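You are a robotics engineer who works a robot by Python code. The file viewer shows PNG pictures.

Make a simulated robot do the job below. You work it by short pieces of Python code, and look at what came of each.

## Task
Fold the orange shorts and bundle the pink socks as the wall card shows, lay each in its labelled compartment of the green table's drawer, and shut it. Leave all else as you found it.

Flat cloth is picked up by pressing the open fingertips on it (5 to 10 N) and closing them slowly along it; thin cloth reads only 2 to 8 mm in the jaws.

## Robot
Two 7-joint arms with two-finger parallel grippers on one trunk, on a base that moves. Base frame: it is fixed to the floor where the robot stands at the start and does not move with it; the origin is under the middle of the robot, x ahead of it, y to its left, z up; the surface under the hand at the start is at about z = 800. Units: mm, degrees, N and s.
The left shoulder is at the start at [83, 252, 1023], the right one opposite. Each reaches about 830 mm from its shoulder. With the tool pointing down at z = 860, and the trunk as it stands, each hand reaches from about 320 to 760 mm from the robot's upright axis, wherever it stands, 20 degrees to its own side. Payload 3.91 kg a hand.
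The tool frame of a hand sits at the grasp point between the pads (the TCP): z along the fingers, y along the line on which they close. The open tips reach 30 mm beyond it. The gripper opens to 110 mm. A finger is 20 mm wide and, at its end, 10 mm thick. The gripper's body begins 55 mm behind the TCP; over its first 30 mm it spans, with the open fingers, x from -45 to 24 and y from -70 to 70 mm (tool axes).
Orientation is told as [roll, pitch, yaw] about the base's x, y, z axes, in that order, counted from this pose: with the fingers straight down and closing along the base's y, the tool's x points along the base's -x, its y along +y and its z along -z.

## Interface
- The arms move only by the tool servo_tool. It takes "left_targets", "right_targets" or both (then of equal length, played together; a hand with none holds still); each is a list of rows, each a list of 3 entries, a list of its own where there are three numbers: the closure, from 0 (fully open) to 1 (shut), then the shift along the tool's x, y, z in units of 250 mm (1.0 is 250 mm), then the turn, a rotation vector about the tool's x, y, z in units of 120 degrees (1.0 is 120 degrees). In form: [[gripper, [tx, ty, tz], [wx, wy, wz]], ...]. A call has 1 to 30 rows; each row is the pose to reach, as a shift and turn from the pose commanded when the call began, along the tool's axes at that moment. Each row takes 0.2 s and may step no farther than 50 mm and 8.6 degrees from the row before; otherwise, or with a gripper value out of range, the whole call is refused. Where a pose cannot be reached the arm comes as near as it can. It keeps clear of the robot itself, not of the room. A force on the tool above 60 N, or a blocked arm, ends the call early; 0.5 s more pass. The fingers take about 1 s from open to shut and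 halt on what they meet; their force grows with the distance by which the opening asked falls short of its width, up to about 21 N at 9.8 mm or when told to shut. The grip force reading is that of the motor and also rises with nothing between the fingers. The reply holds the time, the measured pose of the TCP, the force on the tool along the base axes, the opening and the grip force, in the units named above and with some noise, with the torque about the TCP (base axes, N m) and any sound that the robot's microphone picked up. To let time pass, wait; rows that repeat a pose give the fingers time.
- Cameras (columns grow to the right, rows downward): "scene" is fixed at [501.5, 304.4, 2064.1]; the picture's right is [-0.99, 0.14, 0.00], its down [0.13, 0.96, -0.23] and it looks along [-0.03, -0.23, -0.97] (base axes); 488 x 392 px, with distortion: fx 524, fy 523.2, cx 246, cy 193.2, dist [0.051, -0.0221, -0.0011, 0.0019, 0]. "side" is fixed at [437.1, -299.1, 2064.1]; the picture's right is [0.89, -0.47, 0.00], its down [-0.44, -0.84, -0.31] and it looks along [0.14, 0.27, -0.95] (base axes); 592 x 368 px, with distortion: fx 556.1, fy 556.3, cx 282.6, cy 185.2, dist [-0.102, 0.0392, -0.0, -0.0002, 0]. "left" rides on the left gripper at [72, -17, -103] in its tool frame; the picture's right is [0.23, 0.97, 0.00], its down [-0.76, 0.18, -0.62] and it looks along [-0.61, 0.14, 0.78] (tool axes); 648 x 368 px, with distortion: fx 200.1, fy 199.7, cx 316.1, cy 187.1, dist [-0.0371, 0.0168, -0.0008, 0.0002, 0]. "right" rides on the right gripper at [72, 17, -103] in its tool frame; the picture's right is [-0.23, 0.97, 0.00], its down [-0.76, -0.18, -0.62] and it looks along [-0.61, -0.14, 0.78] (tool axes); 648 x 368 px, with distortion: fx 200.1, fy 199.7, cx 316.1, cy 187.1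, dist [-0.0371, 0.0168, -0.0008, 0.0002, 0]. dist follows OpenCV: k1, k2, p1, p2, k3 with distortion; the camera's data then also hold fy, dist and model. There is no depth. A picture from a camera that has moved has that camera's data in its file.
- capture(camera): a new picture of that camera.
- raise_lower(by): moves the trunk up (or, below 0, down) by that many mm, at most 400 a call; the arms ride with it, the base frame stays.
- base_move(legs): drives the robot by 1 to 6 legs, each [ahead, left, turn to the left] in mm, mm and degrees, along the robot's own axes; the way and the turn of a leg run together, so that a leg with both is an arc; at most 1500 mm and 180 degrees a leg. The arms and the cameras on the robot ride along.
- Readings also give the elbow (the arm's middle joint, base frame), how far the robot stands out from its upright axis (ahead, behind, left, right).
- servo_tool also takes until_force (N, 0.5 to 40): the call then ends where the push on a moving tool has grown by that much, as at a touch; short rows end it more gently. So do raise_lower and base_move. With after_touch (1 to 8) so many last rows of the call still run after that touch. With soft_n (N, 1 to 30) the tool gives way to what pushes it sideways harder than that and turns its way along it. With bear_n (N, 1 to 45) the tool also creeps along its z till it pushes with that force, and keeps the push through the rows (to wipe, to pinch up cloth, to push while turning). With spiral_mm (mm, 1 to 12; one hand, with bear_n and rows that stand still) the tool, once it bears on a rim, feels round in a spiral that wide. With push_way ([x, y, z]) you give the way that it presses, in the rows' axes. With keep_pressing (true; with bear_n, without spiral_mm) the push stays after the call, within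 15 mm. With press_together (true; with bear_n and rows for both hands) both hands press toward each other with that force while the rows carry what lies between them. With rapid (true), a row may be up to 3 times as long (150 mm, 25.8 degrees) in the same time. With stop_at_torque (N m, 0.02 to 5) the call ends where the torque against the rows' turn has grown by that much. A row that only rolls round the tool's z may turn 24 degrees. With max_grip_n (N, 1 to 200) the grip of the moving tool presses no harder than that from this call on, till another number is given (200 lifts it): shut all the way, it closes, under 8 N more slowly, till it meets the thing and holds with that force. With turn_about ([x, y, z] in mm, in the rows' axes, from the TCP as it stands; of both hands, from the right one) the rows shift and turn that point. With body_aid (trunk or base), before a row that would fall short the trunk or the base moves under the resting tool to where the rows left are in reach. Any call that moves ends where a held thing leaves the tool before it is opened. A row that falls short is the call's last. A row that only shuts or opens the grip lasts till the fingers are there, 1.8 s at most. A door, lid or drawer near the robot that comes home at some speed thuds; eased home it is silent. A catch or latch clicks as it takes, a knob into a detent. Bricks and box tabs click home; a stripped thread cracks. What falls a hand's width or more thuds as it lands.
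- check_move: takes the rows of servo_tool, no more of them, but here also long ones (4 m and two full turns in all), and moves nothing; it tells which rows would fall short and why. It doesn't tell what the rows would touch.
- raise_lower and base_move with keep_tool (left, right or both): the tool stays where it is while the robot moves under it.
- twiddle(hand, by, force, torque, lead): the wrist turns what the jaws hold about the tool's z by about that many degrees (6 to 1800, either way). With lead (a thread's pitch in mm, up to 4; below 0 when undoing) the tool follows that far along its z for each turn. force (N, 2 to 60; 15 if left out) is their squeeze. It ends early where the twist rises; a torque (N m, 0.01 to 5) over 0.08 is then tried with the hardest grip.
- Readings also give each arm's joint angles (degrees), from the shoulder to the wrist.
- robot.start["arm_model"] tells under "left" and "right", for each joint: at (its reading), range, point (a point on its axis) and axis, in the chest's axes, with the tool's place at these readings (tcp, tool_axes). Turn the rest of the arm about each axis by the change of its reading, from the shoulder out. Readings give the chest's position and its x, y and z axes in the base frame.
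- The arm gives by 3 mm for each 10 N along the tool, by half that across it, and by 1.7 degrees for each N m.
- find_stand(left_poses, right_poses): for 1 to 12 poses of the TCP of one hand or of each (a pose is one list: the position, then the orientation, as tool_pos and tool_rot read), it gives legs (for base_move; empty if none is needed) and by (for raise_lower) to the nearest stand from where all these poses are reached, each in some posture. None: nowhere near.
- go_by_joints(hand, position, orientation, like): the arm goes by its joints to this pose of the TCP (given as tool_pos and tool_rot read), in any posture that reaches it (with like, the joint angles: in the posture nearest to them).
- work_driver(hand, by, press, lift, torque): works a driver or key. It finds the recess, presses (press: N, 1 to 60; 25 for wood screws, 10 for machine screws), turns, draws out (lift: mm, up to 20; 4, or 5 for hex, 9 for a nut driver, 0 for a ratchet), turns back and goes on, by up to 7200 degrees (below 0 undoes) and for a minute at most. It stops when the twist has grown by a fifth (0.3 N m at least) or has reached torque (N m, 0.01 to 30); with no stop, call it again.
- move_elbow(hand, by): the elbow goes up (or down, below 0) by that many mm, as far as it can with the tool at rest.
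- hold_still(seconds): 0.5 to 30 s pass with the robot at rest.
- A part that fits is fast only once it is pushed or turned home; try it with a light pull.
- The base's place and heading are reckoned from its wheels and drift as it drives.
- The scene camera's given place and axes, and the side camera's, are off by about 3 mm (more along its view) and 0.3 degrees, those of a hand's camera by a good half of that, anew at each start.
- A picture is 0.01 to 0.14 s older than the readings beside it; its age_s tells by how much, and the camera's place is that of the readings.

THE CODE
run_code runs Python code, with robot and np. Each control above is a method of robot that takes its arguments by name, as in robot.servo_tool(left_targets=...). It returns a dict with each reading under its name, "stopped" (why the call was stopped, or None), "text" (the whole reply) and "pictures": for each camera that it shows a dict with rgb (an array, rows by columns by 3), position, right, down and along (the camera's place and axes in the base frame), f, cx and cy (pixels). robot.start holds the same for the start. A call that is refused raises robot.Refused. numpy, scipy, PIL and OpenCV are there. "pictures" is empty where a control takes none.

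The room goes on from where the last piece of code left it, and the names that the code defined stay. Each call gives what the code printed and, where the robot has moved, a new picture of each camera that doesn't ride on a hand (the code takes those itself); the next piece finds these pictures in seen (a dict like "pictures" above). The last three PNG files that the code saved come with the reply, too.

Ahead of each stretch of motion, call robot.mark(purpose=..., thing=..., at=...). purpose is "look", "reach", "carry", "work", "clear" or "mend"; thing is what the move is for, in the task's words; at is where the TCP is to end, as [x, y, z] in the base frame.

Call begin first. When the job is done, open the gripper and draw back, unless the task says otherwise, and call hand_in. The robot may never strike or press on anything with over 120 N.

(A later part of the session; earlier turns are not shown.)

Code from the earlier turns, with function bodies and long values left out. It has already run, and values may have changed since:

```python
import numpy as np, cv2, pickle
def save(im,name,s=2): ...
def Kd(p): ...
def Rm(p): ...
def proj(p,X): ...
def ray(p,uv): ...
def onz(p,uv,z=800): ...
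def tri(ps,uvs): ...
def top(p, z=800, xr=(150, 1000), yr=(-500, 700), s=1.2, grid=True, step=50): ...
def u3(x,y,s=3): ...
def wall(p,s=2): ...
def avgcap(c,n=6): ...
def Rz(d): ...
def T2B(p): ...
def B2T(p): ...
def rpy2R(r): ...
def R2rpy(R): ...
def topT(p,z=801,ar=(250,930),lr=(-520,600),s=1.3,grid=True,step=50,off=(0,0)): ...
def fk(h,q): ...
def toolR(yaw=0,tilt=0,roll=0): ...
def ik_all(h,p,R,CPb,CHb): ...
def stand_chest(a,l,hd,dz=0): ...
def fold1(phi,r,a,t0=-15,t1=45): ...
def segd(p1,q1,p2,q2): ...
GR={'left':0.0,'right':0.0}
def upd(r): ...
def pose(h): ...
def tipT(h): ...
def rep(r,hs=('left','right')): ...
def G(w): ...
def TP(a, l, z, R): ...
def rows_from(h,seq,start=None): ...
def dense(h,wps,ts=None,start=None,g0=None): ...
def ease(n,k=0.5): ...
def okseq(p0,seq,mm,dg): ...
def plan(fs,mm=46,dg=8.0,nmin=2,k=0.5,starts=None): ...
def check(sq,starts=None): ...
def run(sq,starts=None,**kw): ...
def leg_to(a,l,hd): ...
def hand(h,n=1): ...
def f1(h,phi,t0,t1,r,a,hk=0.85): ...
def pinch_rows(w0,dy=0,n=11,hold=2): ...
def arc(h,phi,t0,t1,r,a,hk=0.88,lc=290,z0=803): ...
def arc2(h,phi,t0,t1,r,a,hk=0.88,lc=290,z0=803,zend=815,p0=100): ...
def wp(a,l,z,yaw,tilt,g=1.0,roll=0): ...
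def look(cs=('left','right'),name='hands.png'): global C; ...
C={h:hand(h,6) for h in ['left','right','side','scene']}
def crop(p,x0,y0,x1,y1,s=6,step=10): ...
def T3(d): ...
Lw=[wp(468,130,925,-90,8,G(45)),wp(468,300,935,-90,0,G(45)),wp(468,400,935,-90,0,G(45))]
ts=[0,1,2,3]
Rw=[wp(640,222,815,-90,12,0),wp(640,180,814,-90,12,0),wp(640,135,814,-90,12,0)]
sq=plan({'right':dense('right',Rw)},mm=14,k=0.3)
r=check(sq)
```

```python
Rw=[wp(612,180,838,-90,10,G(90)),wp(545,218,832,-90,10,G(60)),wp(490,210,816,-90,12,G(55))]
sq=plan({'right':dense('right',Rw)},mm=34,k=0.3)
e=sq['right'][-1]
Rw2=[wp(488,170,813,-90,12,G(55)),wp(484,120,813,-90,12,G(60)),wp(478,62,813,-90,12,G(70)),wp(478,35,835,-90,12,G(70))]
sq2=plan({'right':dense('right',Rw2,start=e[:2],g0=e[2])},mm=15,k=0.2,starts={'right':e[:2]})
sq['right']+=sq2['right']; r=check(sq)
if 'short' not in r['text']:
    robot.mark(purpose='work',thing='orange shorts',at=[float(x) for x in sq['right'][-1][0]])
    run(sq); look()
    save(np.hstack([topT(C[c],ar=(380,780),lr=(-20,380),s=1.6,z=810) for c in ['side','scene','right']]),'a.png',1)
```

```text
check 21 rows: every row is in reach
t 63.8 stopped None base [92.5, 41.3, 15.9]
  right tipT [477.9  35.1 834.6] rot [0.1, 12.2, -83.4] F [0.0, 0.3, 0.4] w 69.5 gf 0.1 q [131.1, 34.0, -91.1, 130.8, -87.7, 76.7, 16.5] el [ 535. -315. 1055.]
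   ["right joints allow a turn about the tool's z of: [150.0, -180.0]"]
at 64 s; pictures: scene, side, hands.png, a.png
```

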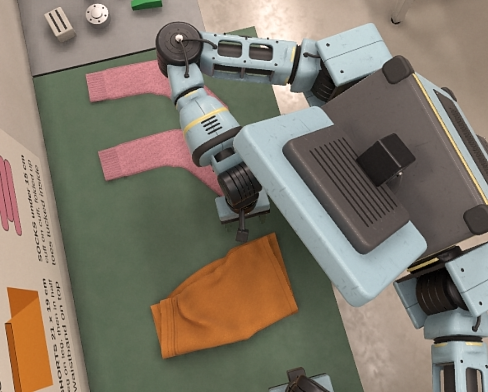

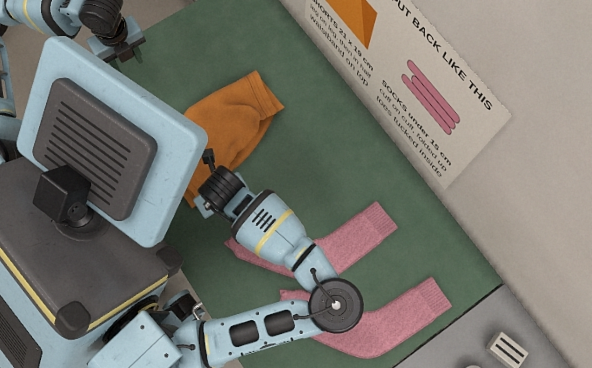

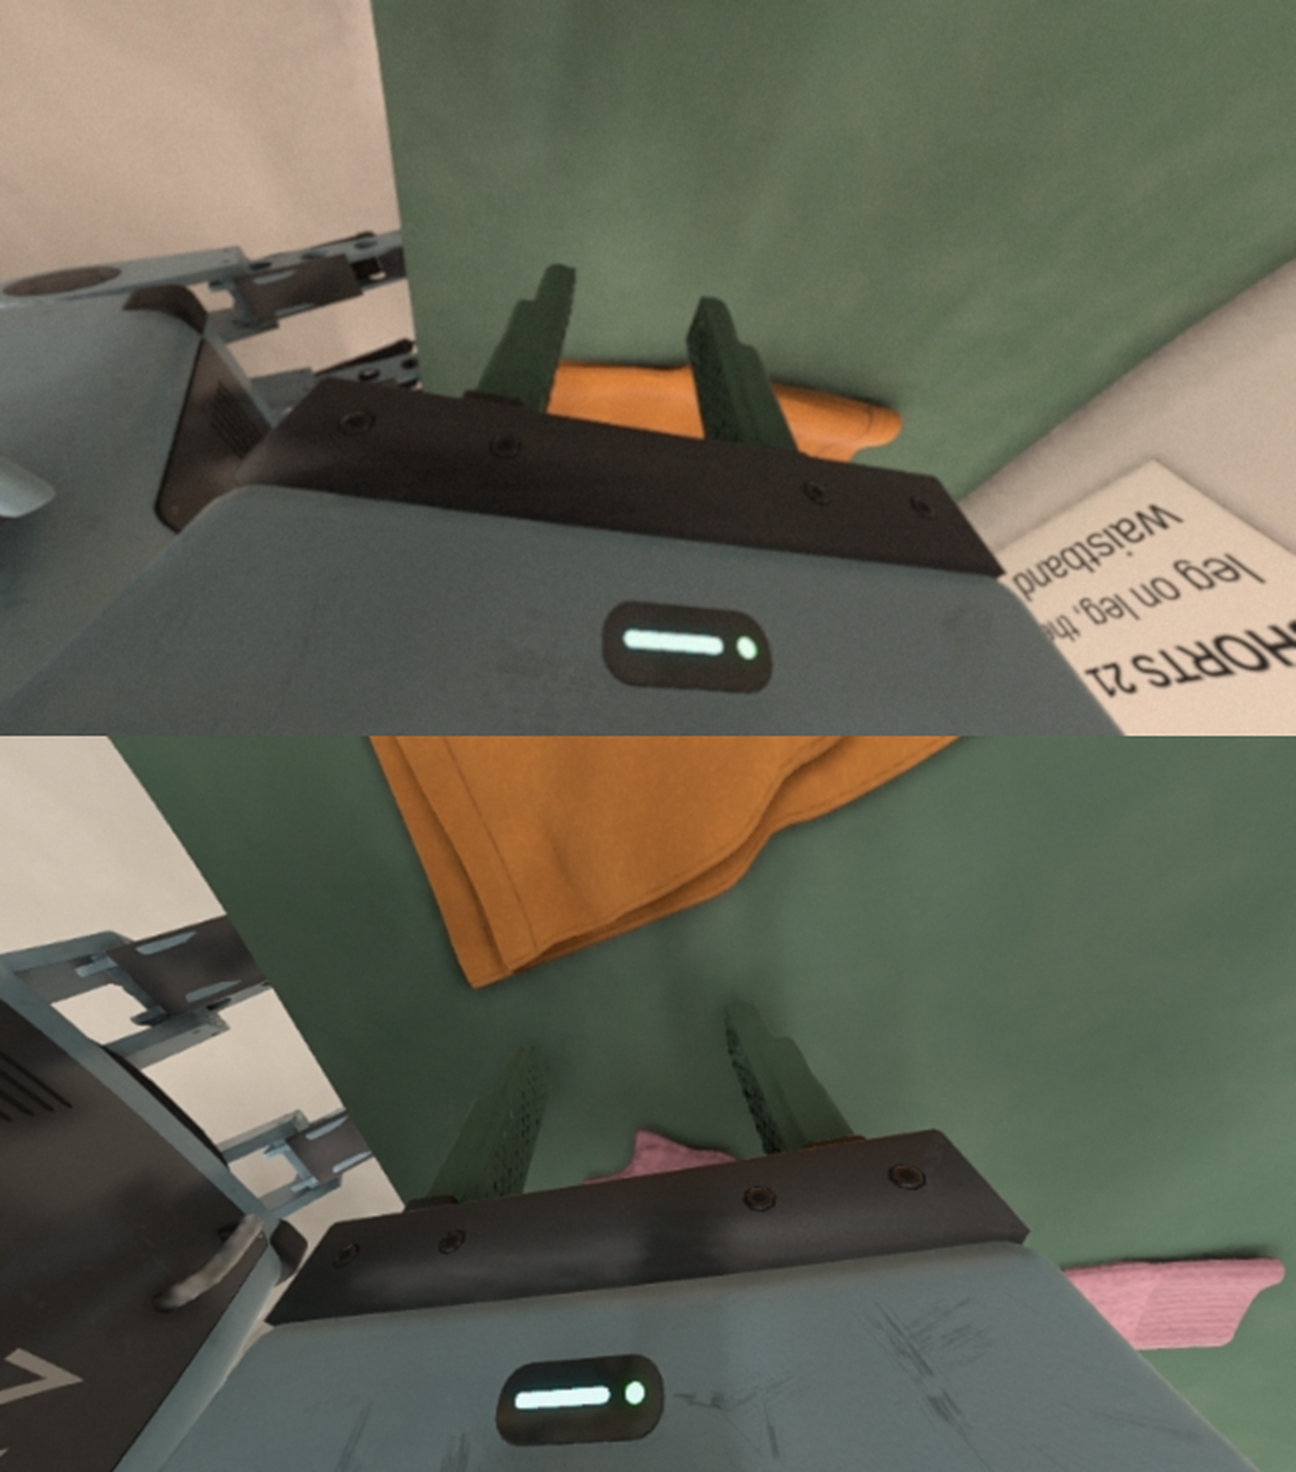

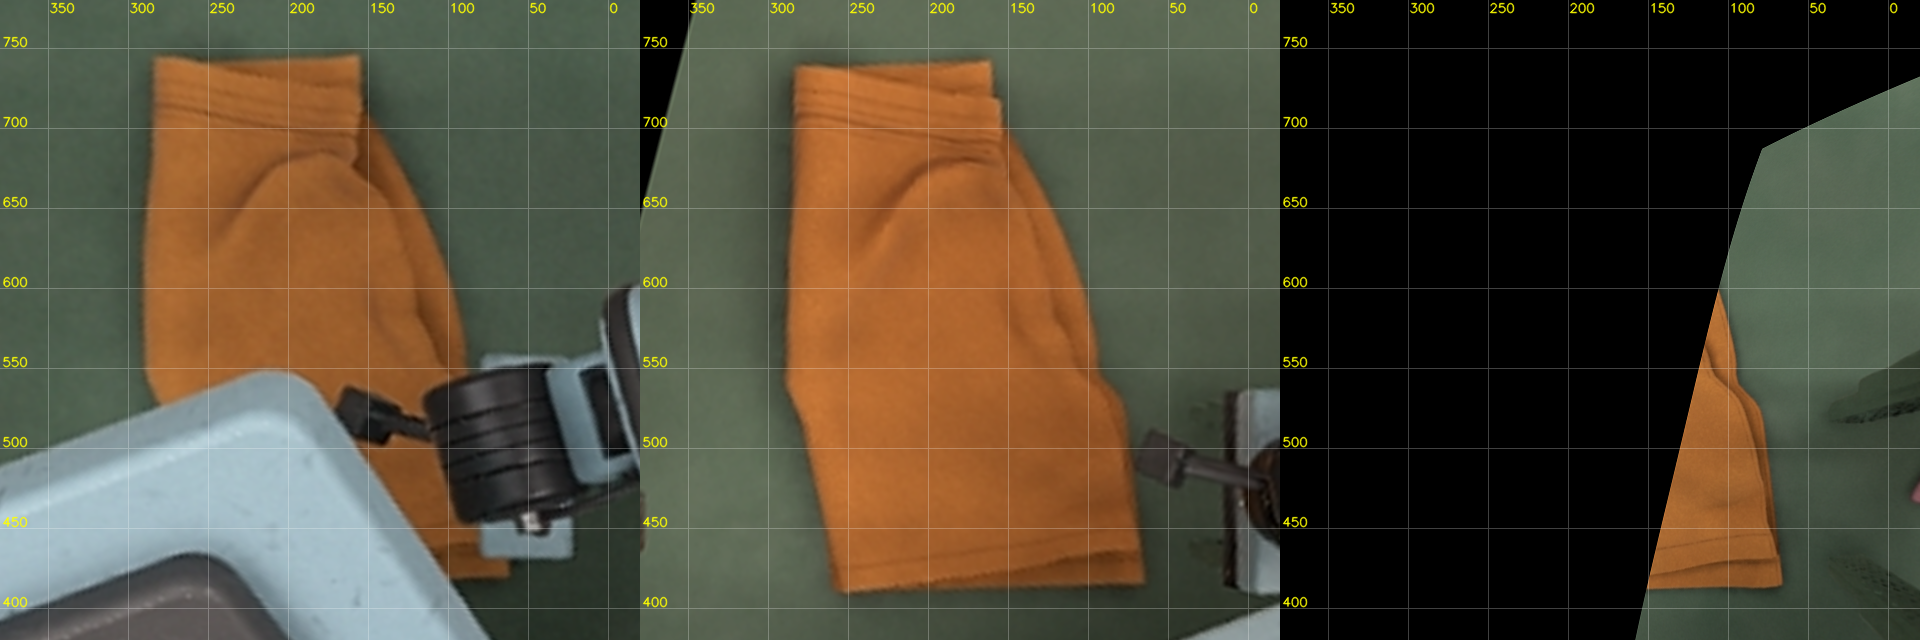

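```python
Lw=[wp(545,290,890,-90,0,G(50)),wp(620,203,832,-90,0,G(50))]
Rw=[wp(500,-20,880,-90,5,G(60)),wp(540,-90,900,-90,0,G(50))]
sq=plan({'left':dense('left',Lw),'right':dense('right',Rw)},mm=44,k=0.3)
e=sq['left'][-1]
Lw2=[wp(648,200,813,-90,0,G(50)),wp(685,201,811,-90,0,G(50)),wp(717,204,811,-90,0,G(50))]
sq2=plan({'left':dense('left',Lw2,start=e[:2],g0=e[2])},mm=16,k=0.2,starts={'left':e[:2]})
sq['left']+=sq2['left']; sq['right']+=[sq['right'][-1]]*len(sq2['left']); r=check(sq)
print('fold path:'); check({'left':[wp(717,204,811,-90,0),wp(640,204,920,-90,0),wp(560,204,940,-90,0,roll=10),wp(480,204,890,-90,0,roll=15),wp(430,204,830,-90,0,roll=15),wp(360,204,825,-90,0,roll=0)]})
print(B2T(toolR(-90,0,15)[:,2]))
if 'short' not in r['text']:
    robot.mark(purpose='reach',thing='orange shorts',at=[float(x) for x in sq['left'][-1][0]])
    run(sq); look()
    save(np.hstack([topT(C[c],ar=(580,780),lr=(110,310),s=3.2,z=806,step=20) for c in ['side','scene','left']]),'a.png',1)
```

```text
check 15 rows: every row is in reach
fold path:
check 6 rows: left hand would fall short: row 6 (row 6: joint 4 at its end (1 is at the shoulder); short by 11.0 mm and 2.0 degrees; the last pose is in reach with the trunk moved by 100.0 mm; with body_aid the robot looks for a place from which the rows are in reach)
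[-2.58819045e-01 -7.25467252e-17 -9.65925826e-01]
t 67.3 stopped None base [92.5, 41.3, 15.9]
  left tipT [718.5 203.9 812.3] rot [-0.1, -0.4, -83.5] F [0.1, -0.3, 0.4] w 49.8 gf 0.0 q [129.1, 9.7, -97.6, 58.6, 97.9, -86.5, -51.1] el [ 462.  375. 1046.]
  right tipT [539.8 -90.2 900.6] rot [0.0, -0.2, -83.8] F [0.0, 0.4, 0.4] w 48.8 gf 0.1 q [140.0, 48.7, -89.2, 124.4, -74.4, 94.6, -3.9] el [ 489. -392. 1089.]
   ["left joints allow a turn about the tool's z of: [120.0, -220.0]", "right joints allow a turn about the tool's z of: [180.0, -170.0]"]
at 67 s; pictures: scene, side, hands.png, a.png
```

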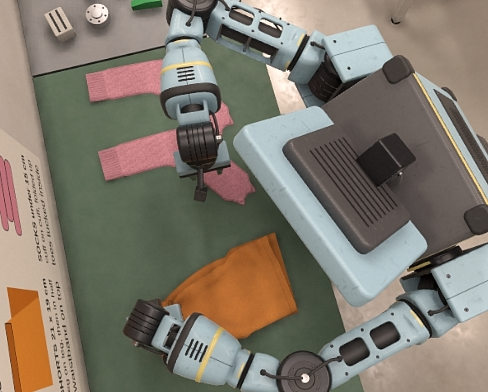

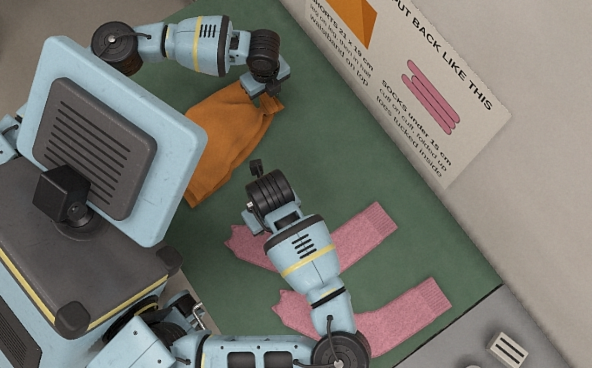

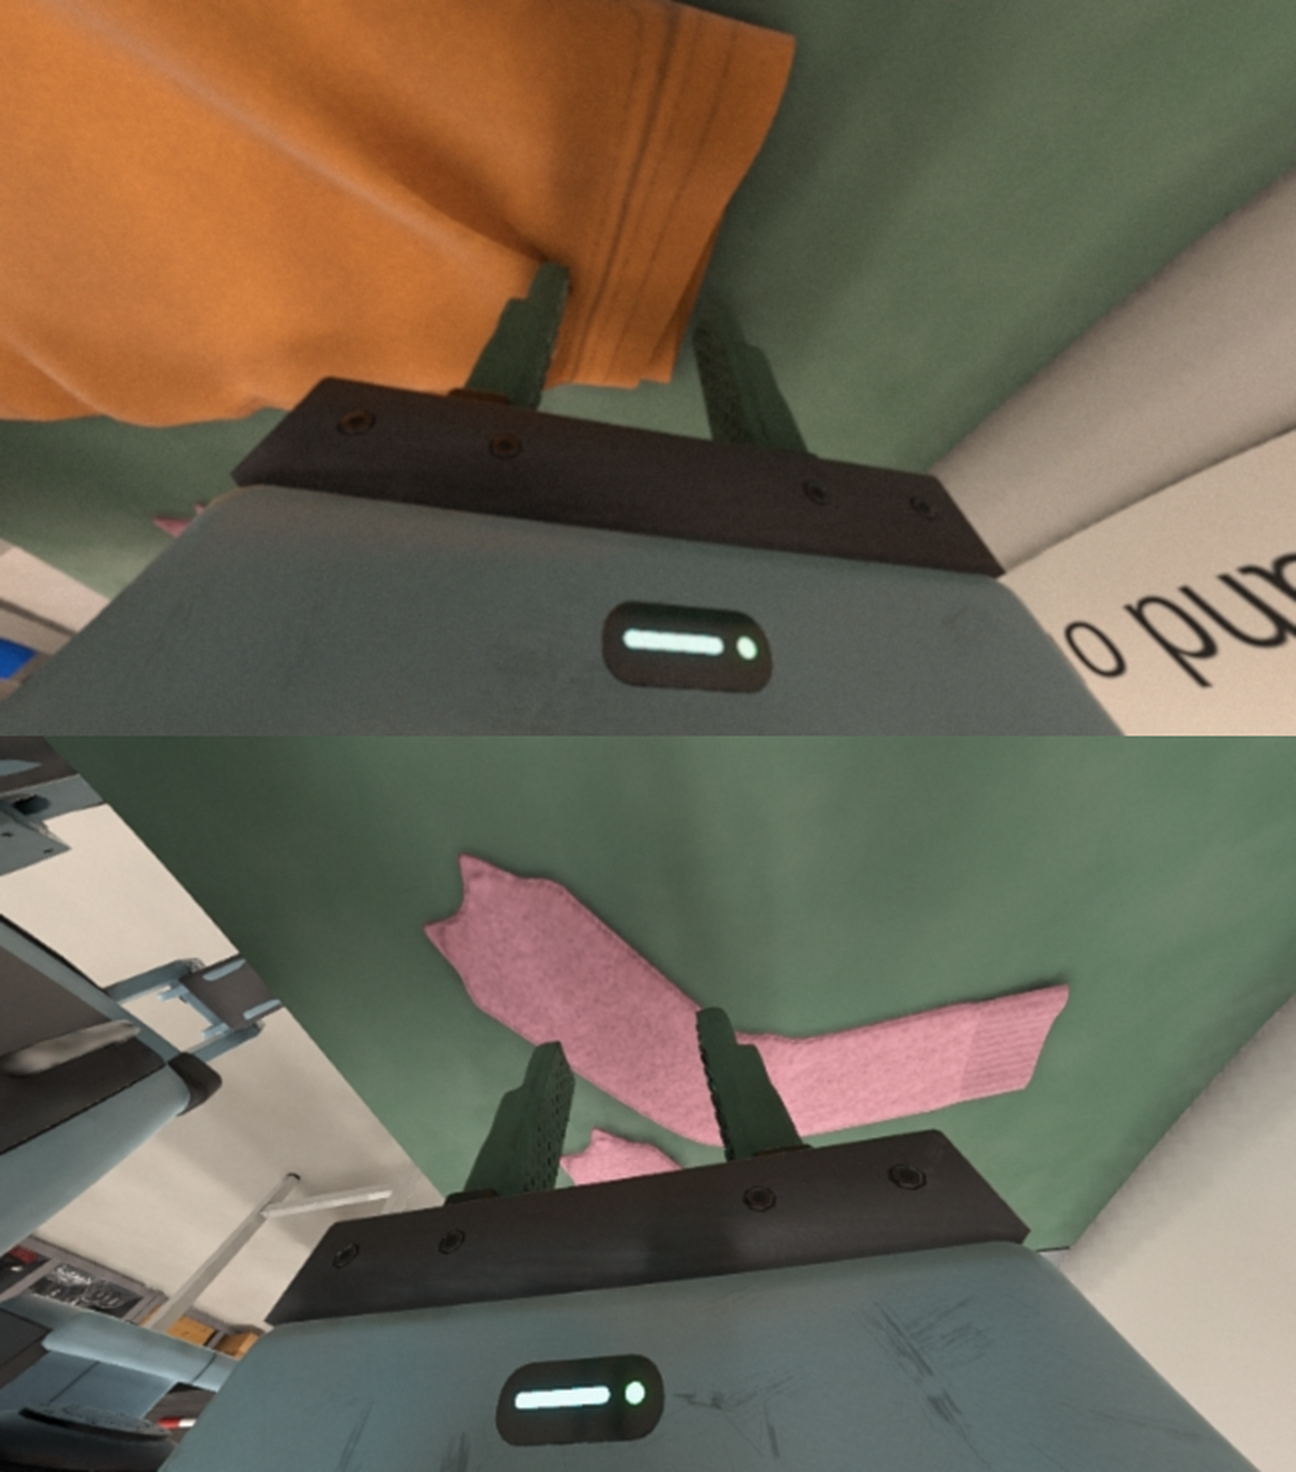

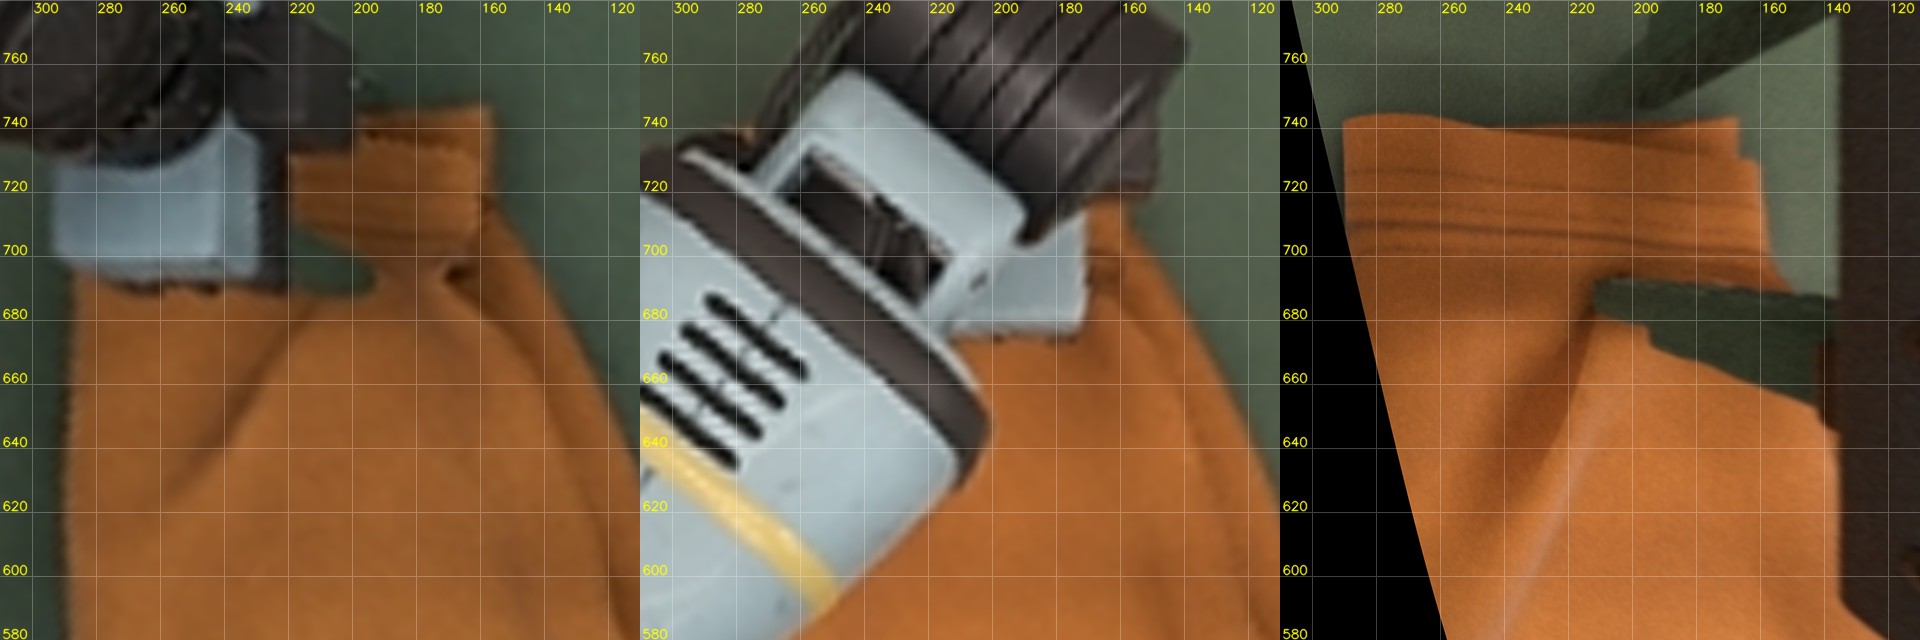

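```python
sq=plan({'left':dense('left',[wp(721,218,806,-90,0,G(50))])},mm=10)
robot.mark(purpose='work',thing='orange shorts',at=[float(x) for x in TP(701,218,800,toolR(-90,0))])
run(sq)
rows=[[G(50),[0,0,0],[0,0,0]]]*4+pinch_rows(50,-22)
r=robot.servo_tool(left_targets=rows,bear_n=7); GR['left']=1.0; rep(r,['left']); look()
save(crop(C['left'],200,0,460,220,5),'a.png',1)
save(np.hstack([topT(C[c],ar=(380,780),lr=(-20,380),s=1.6,z=810) for c in ['side','scene']]),'b.png',1)
```

```text
t 68.1 stopped None base [92.5, 41.3, 15.9]
  left tipT [720.7 218.2 806.4] rot [0.0, 0.1, -83.5] F [-0.3, -0.6, 0.2] w 49.8 gf 0.1 q [128.6, 10.9, -97.7, 58.6, 97.0, -86.2, -52.3] el [ 460.  382. 1043.]
   ["left joints allow a turn about the tool's z of: [120.0, -230.0]"]
t 71.7 stopped None base [92.5, 41.3, 15.9]
  left tipT [699.9 217.6 805.4] rot [0.4, -0.1, -83.5] F [3.1, 0.0, 7.4] w 8.2 gf 8.7 q [128.7, 14.9, -97.3, 67.5, 96.0, -85.6, -47.3] el [ 453.  404. 1044.]
   ["left joints allow a turn about the tool's z of: [120.0, -220.0]"]
at 72 s; pictures: scene, side, hands.png, a.png, b.png
```

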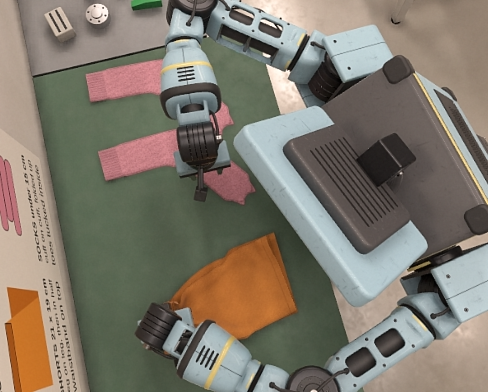

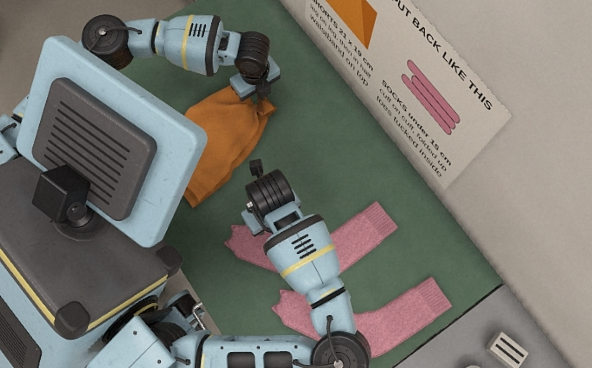

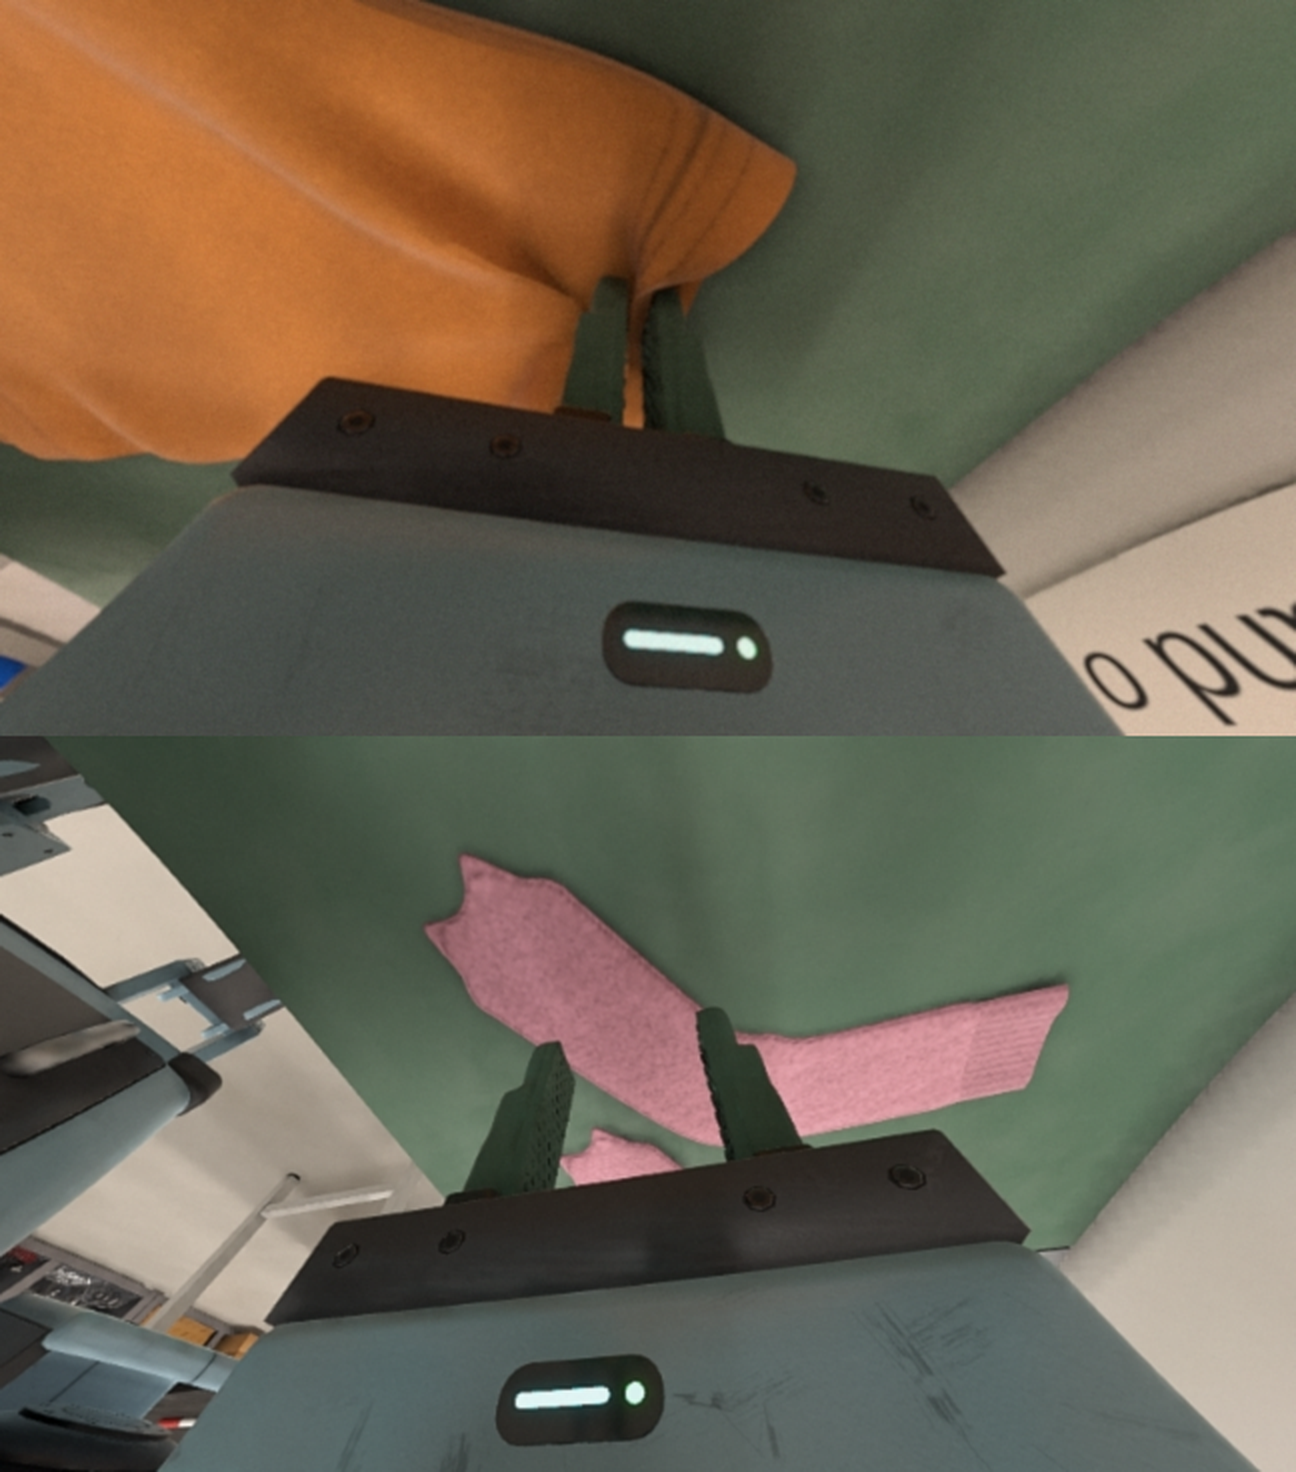

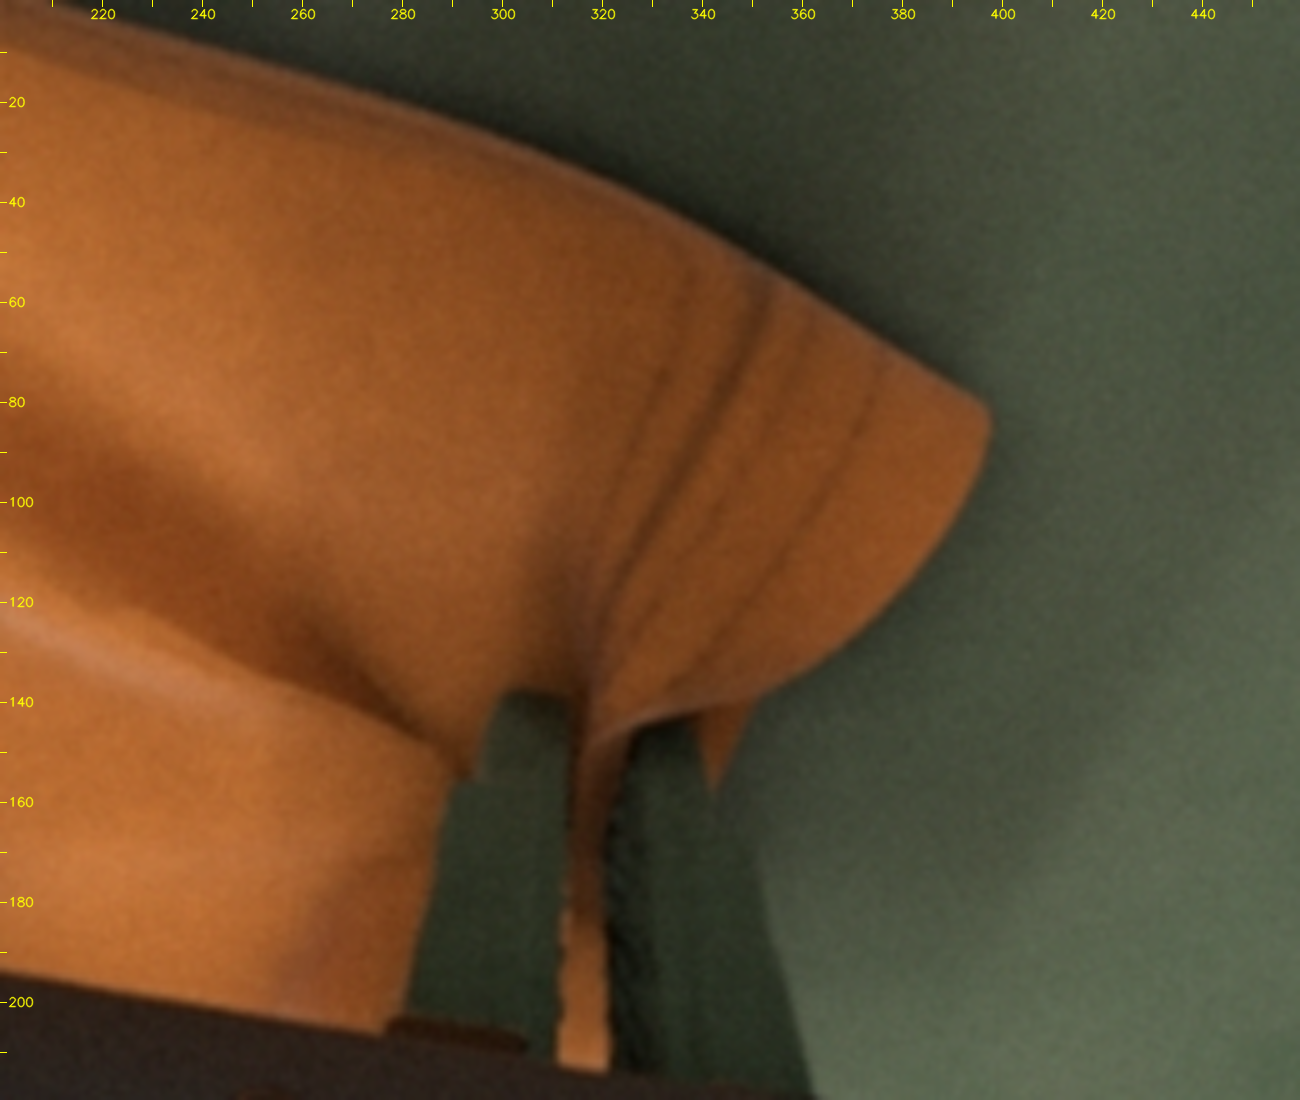

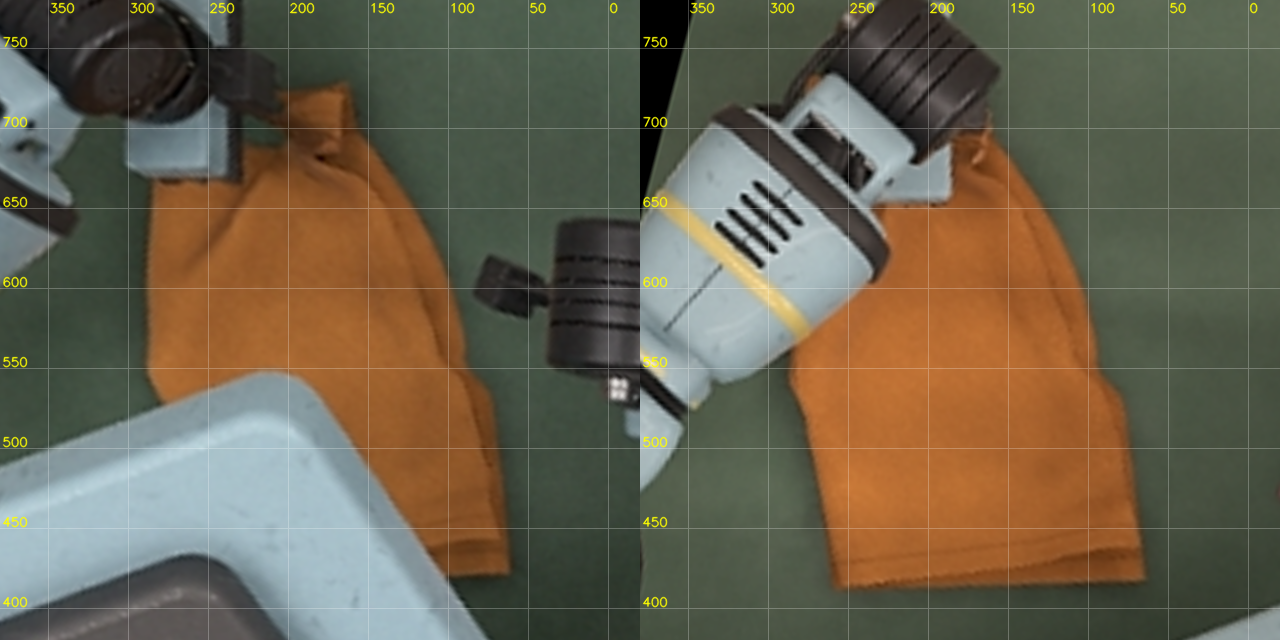

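```python
Lw=[wp(688,218,842,-90,0),wp(648,218,892,-90,0,roll=-5),wp(592,218,922,-90,0,roll=-12)]
sq=plan({'left':dense('left',Lw)},mm=24); r=check(sq)
if 'short' not in r['text']:
    robot.mark(purpose='work',thing='orange shorts',at=[float(x) for x in sq['left'][-1][0]])
    run(sq); look()
    save(np.hstack([topT(C[c],ar=(380,780),lr=(-20,380),s=1.6,z=810) for c in ['side','scene']]),'b.png',1)
```

```text
check 10 rows: every row is in reach
t 74.2 stopped None base [92.5, 41.3, 15.9]
  left tipT [590.9 218.3 918.1] rot [11.6, 0.2, -83.9] F [0.4, -0.3, -0.6] w 3.8 gf 21.3 q [142.3, 31.3, -92.2, 106.8, 95.9, -87.8, -24.3] el [ 396.  486. 1112.]
   ["left joints allow a turn about the tool's z of: [140.0, -200.0]"]
at 74 s; pictures: scene, side, hands.png, b.png
```

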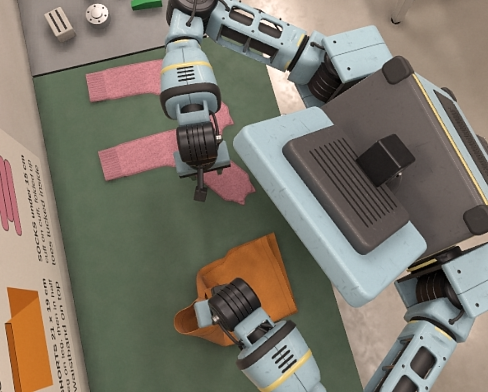

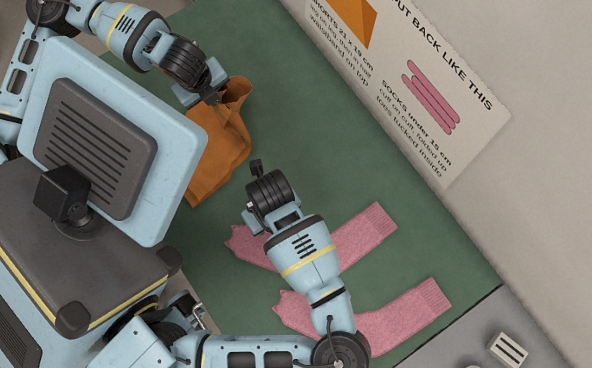

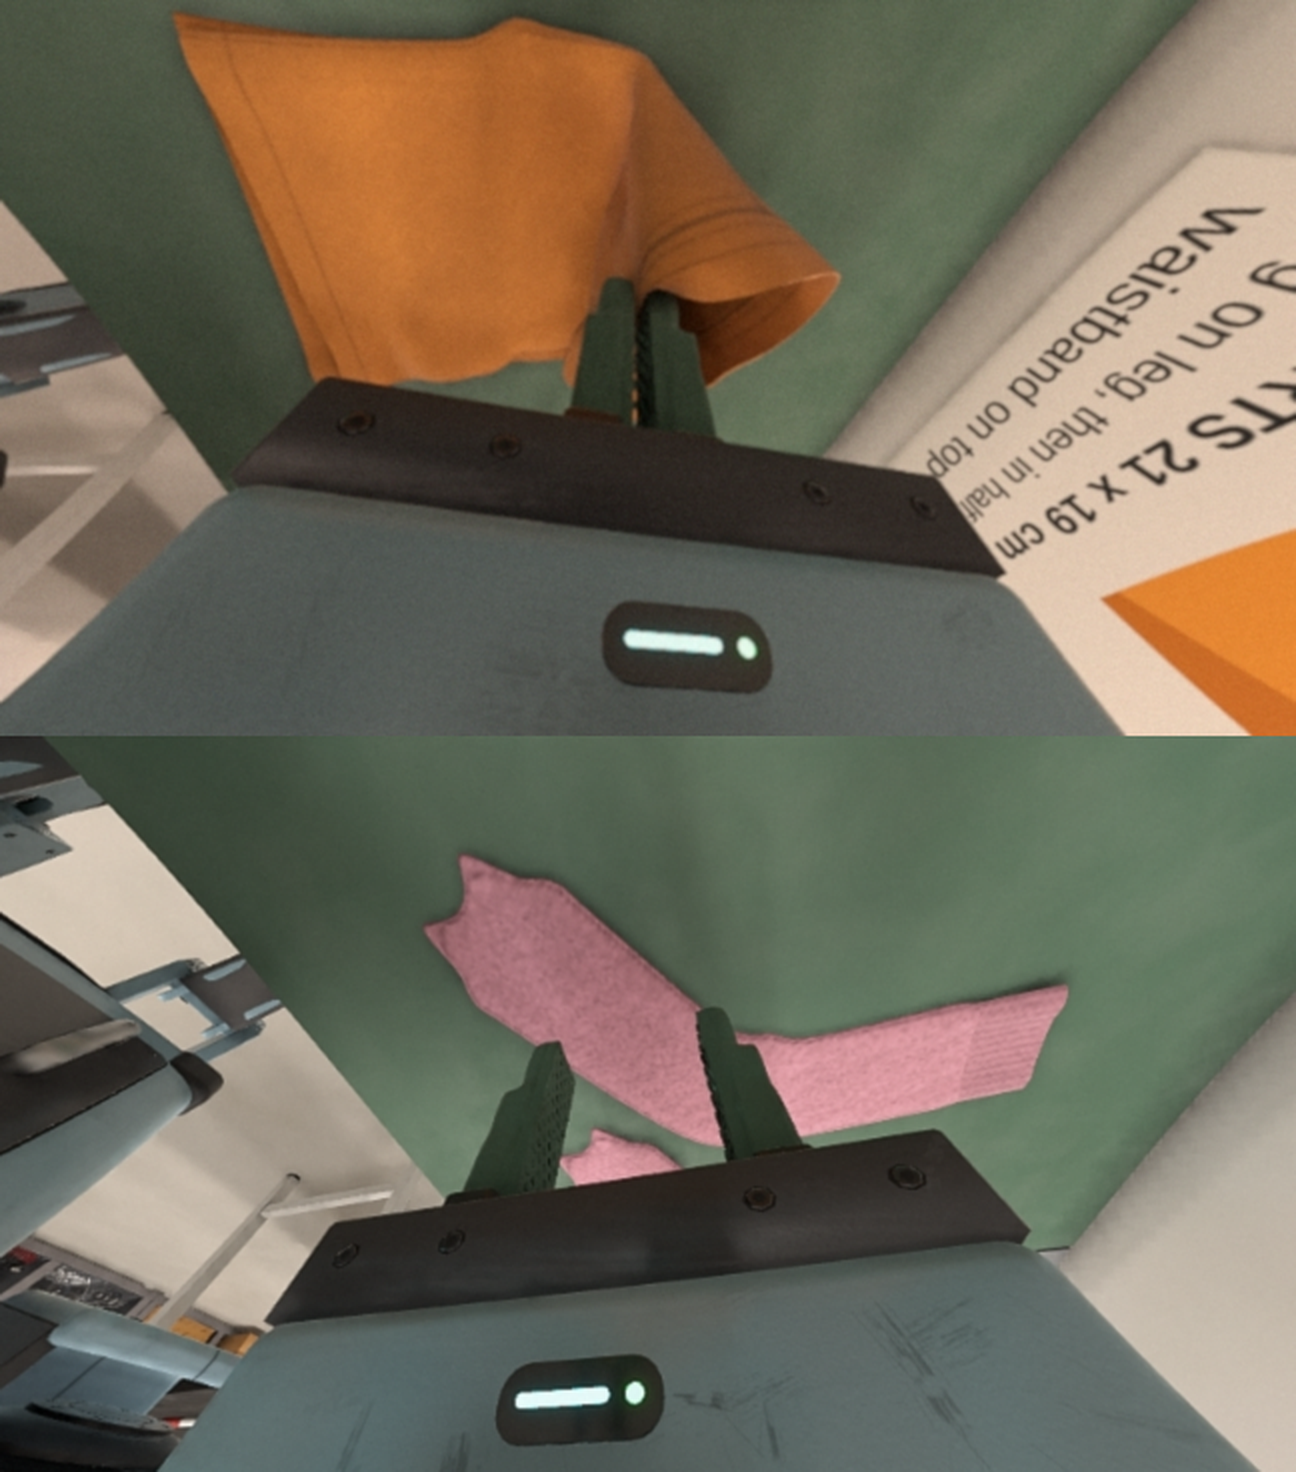

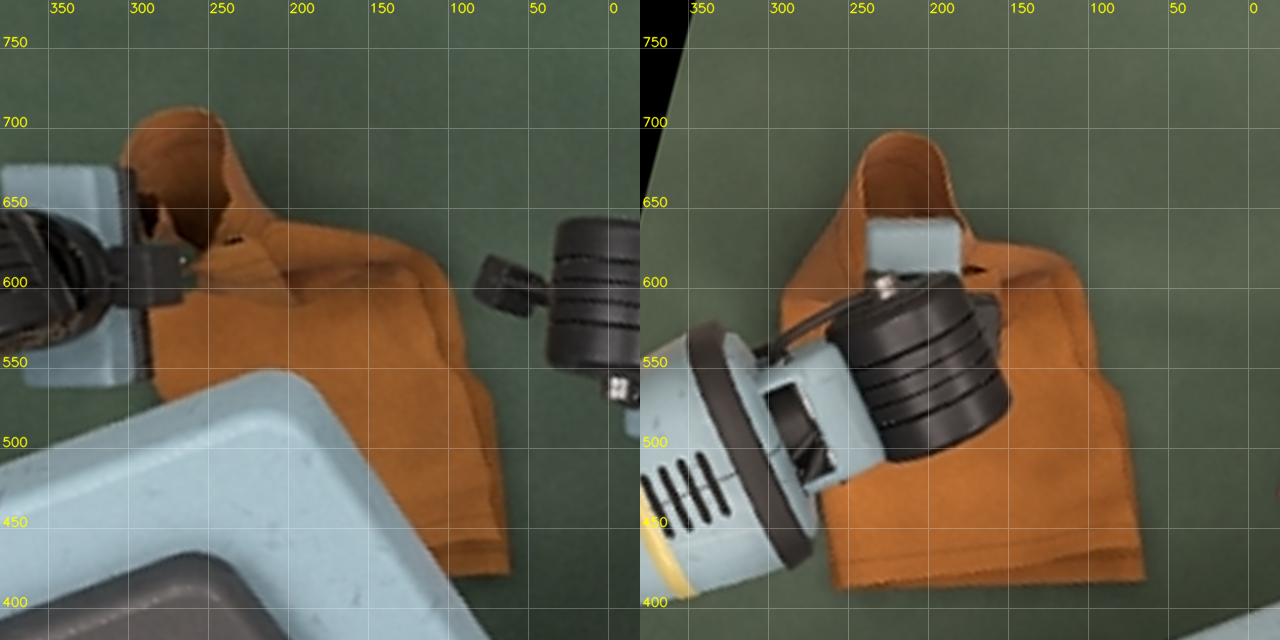

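```python
C={h:hand(h,6) for h in ['left','right','side','scene']}
save(crop(C['left'],230,0,450,220,5),'a.png',1)
save(np.hstack([crop(C['scene'],160,250,260,360,9),crop(C['side'],175,60,275,170,9)]),'b.png',1)
```

```text
at 74 s; pictures: a.png, b.png
```

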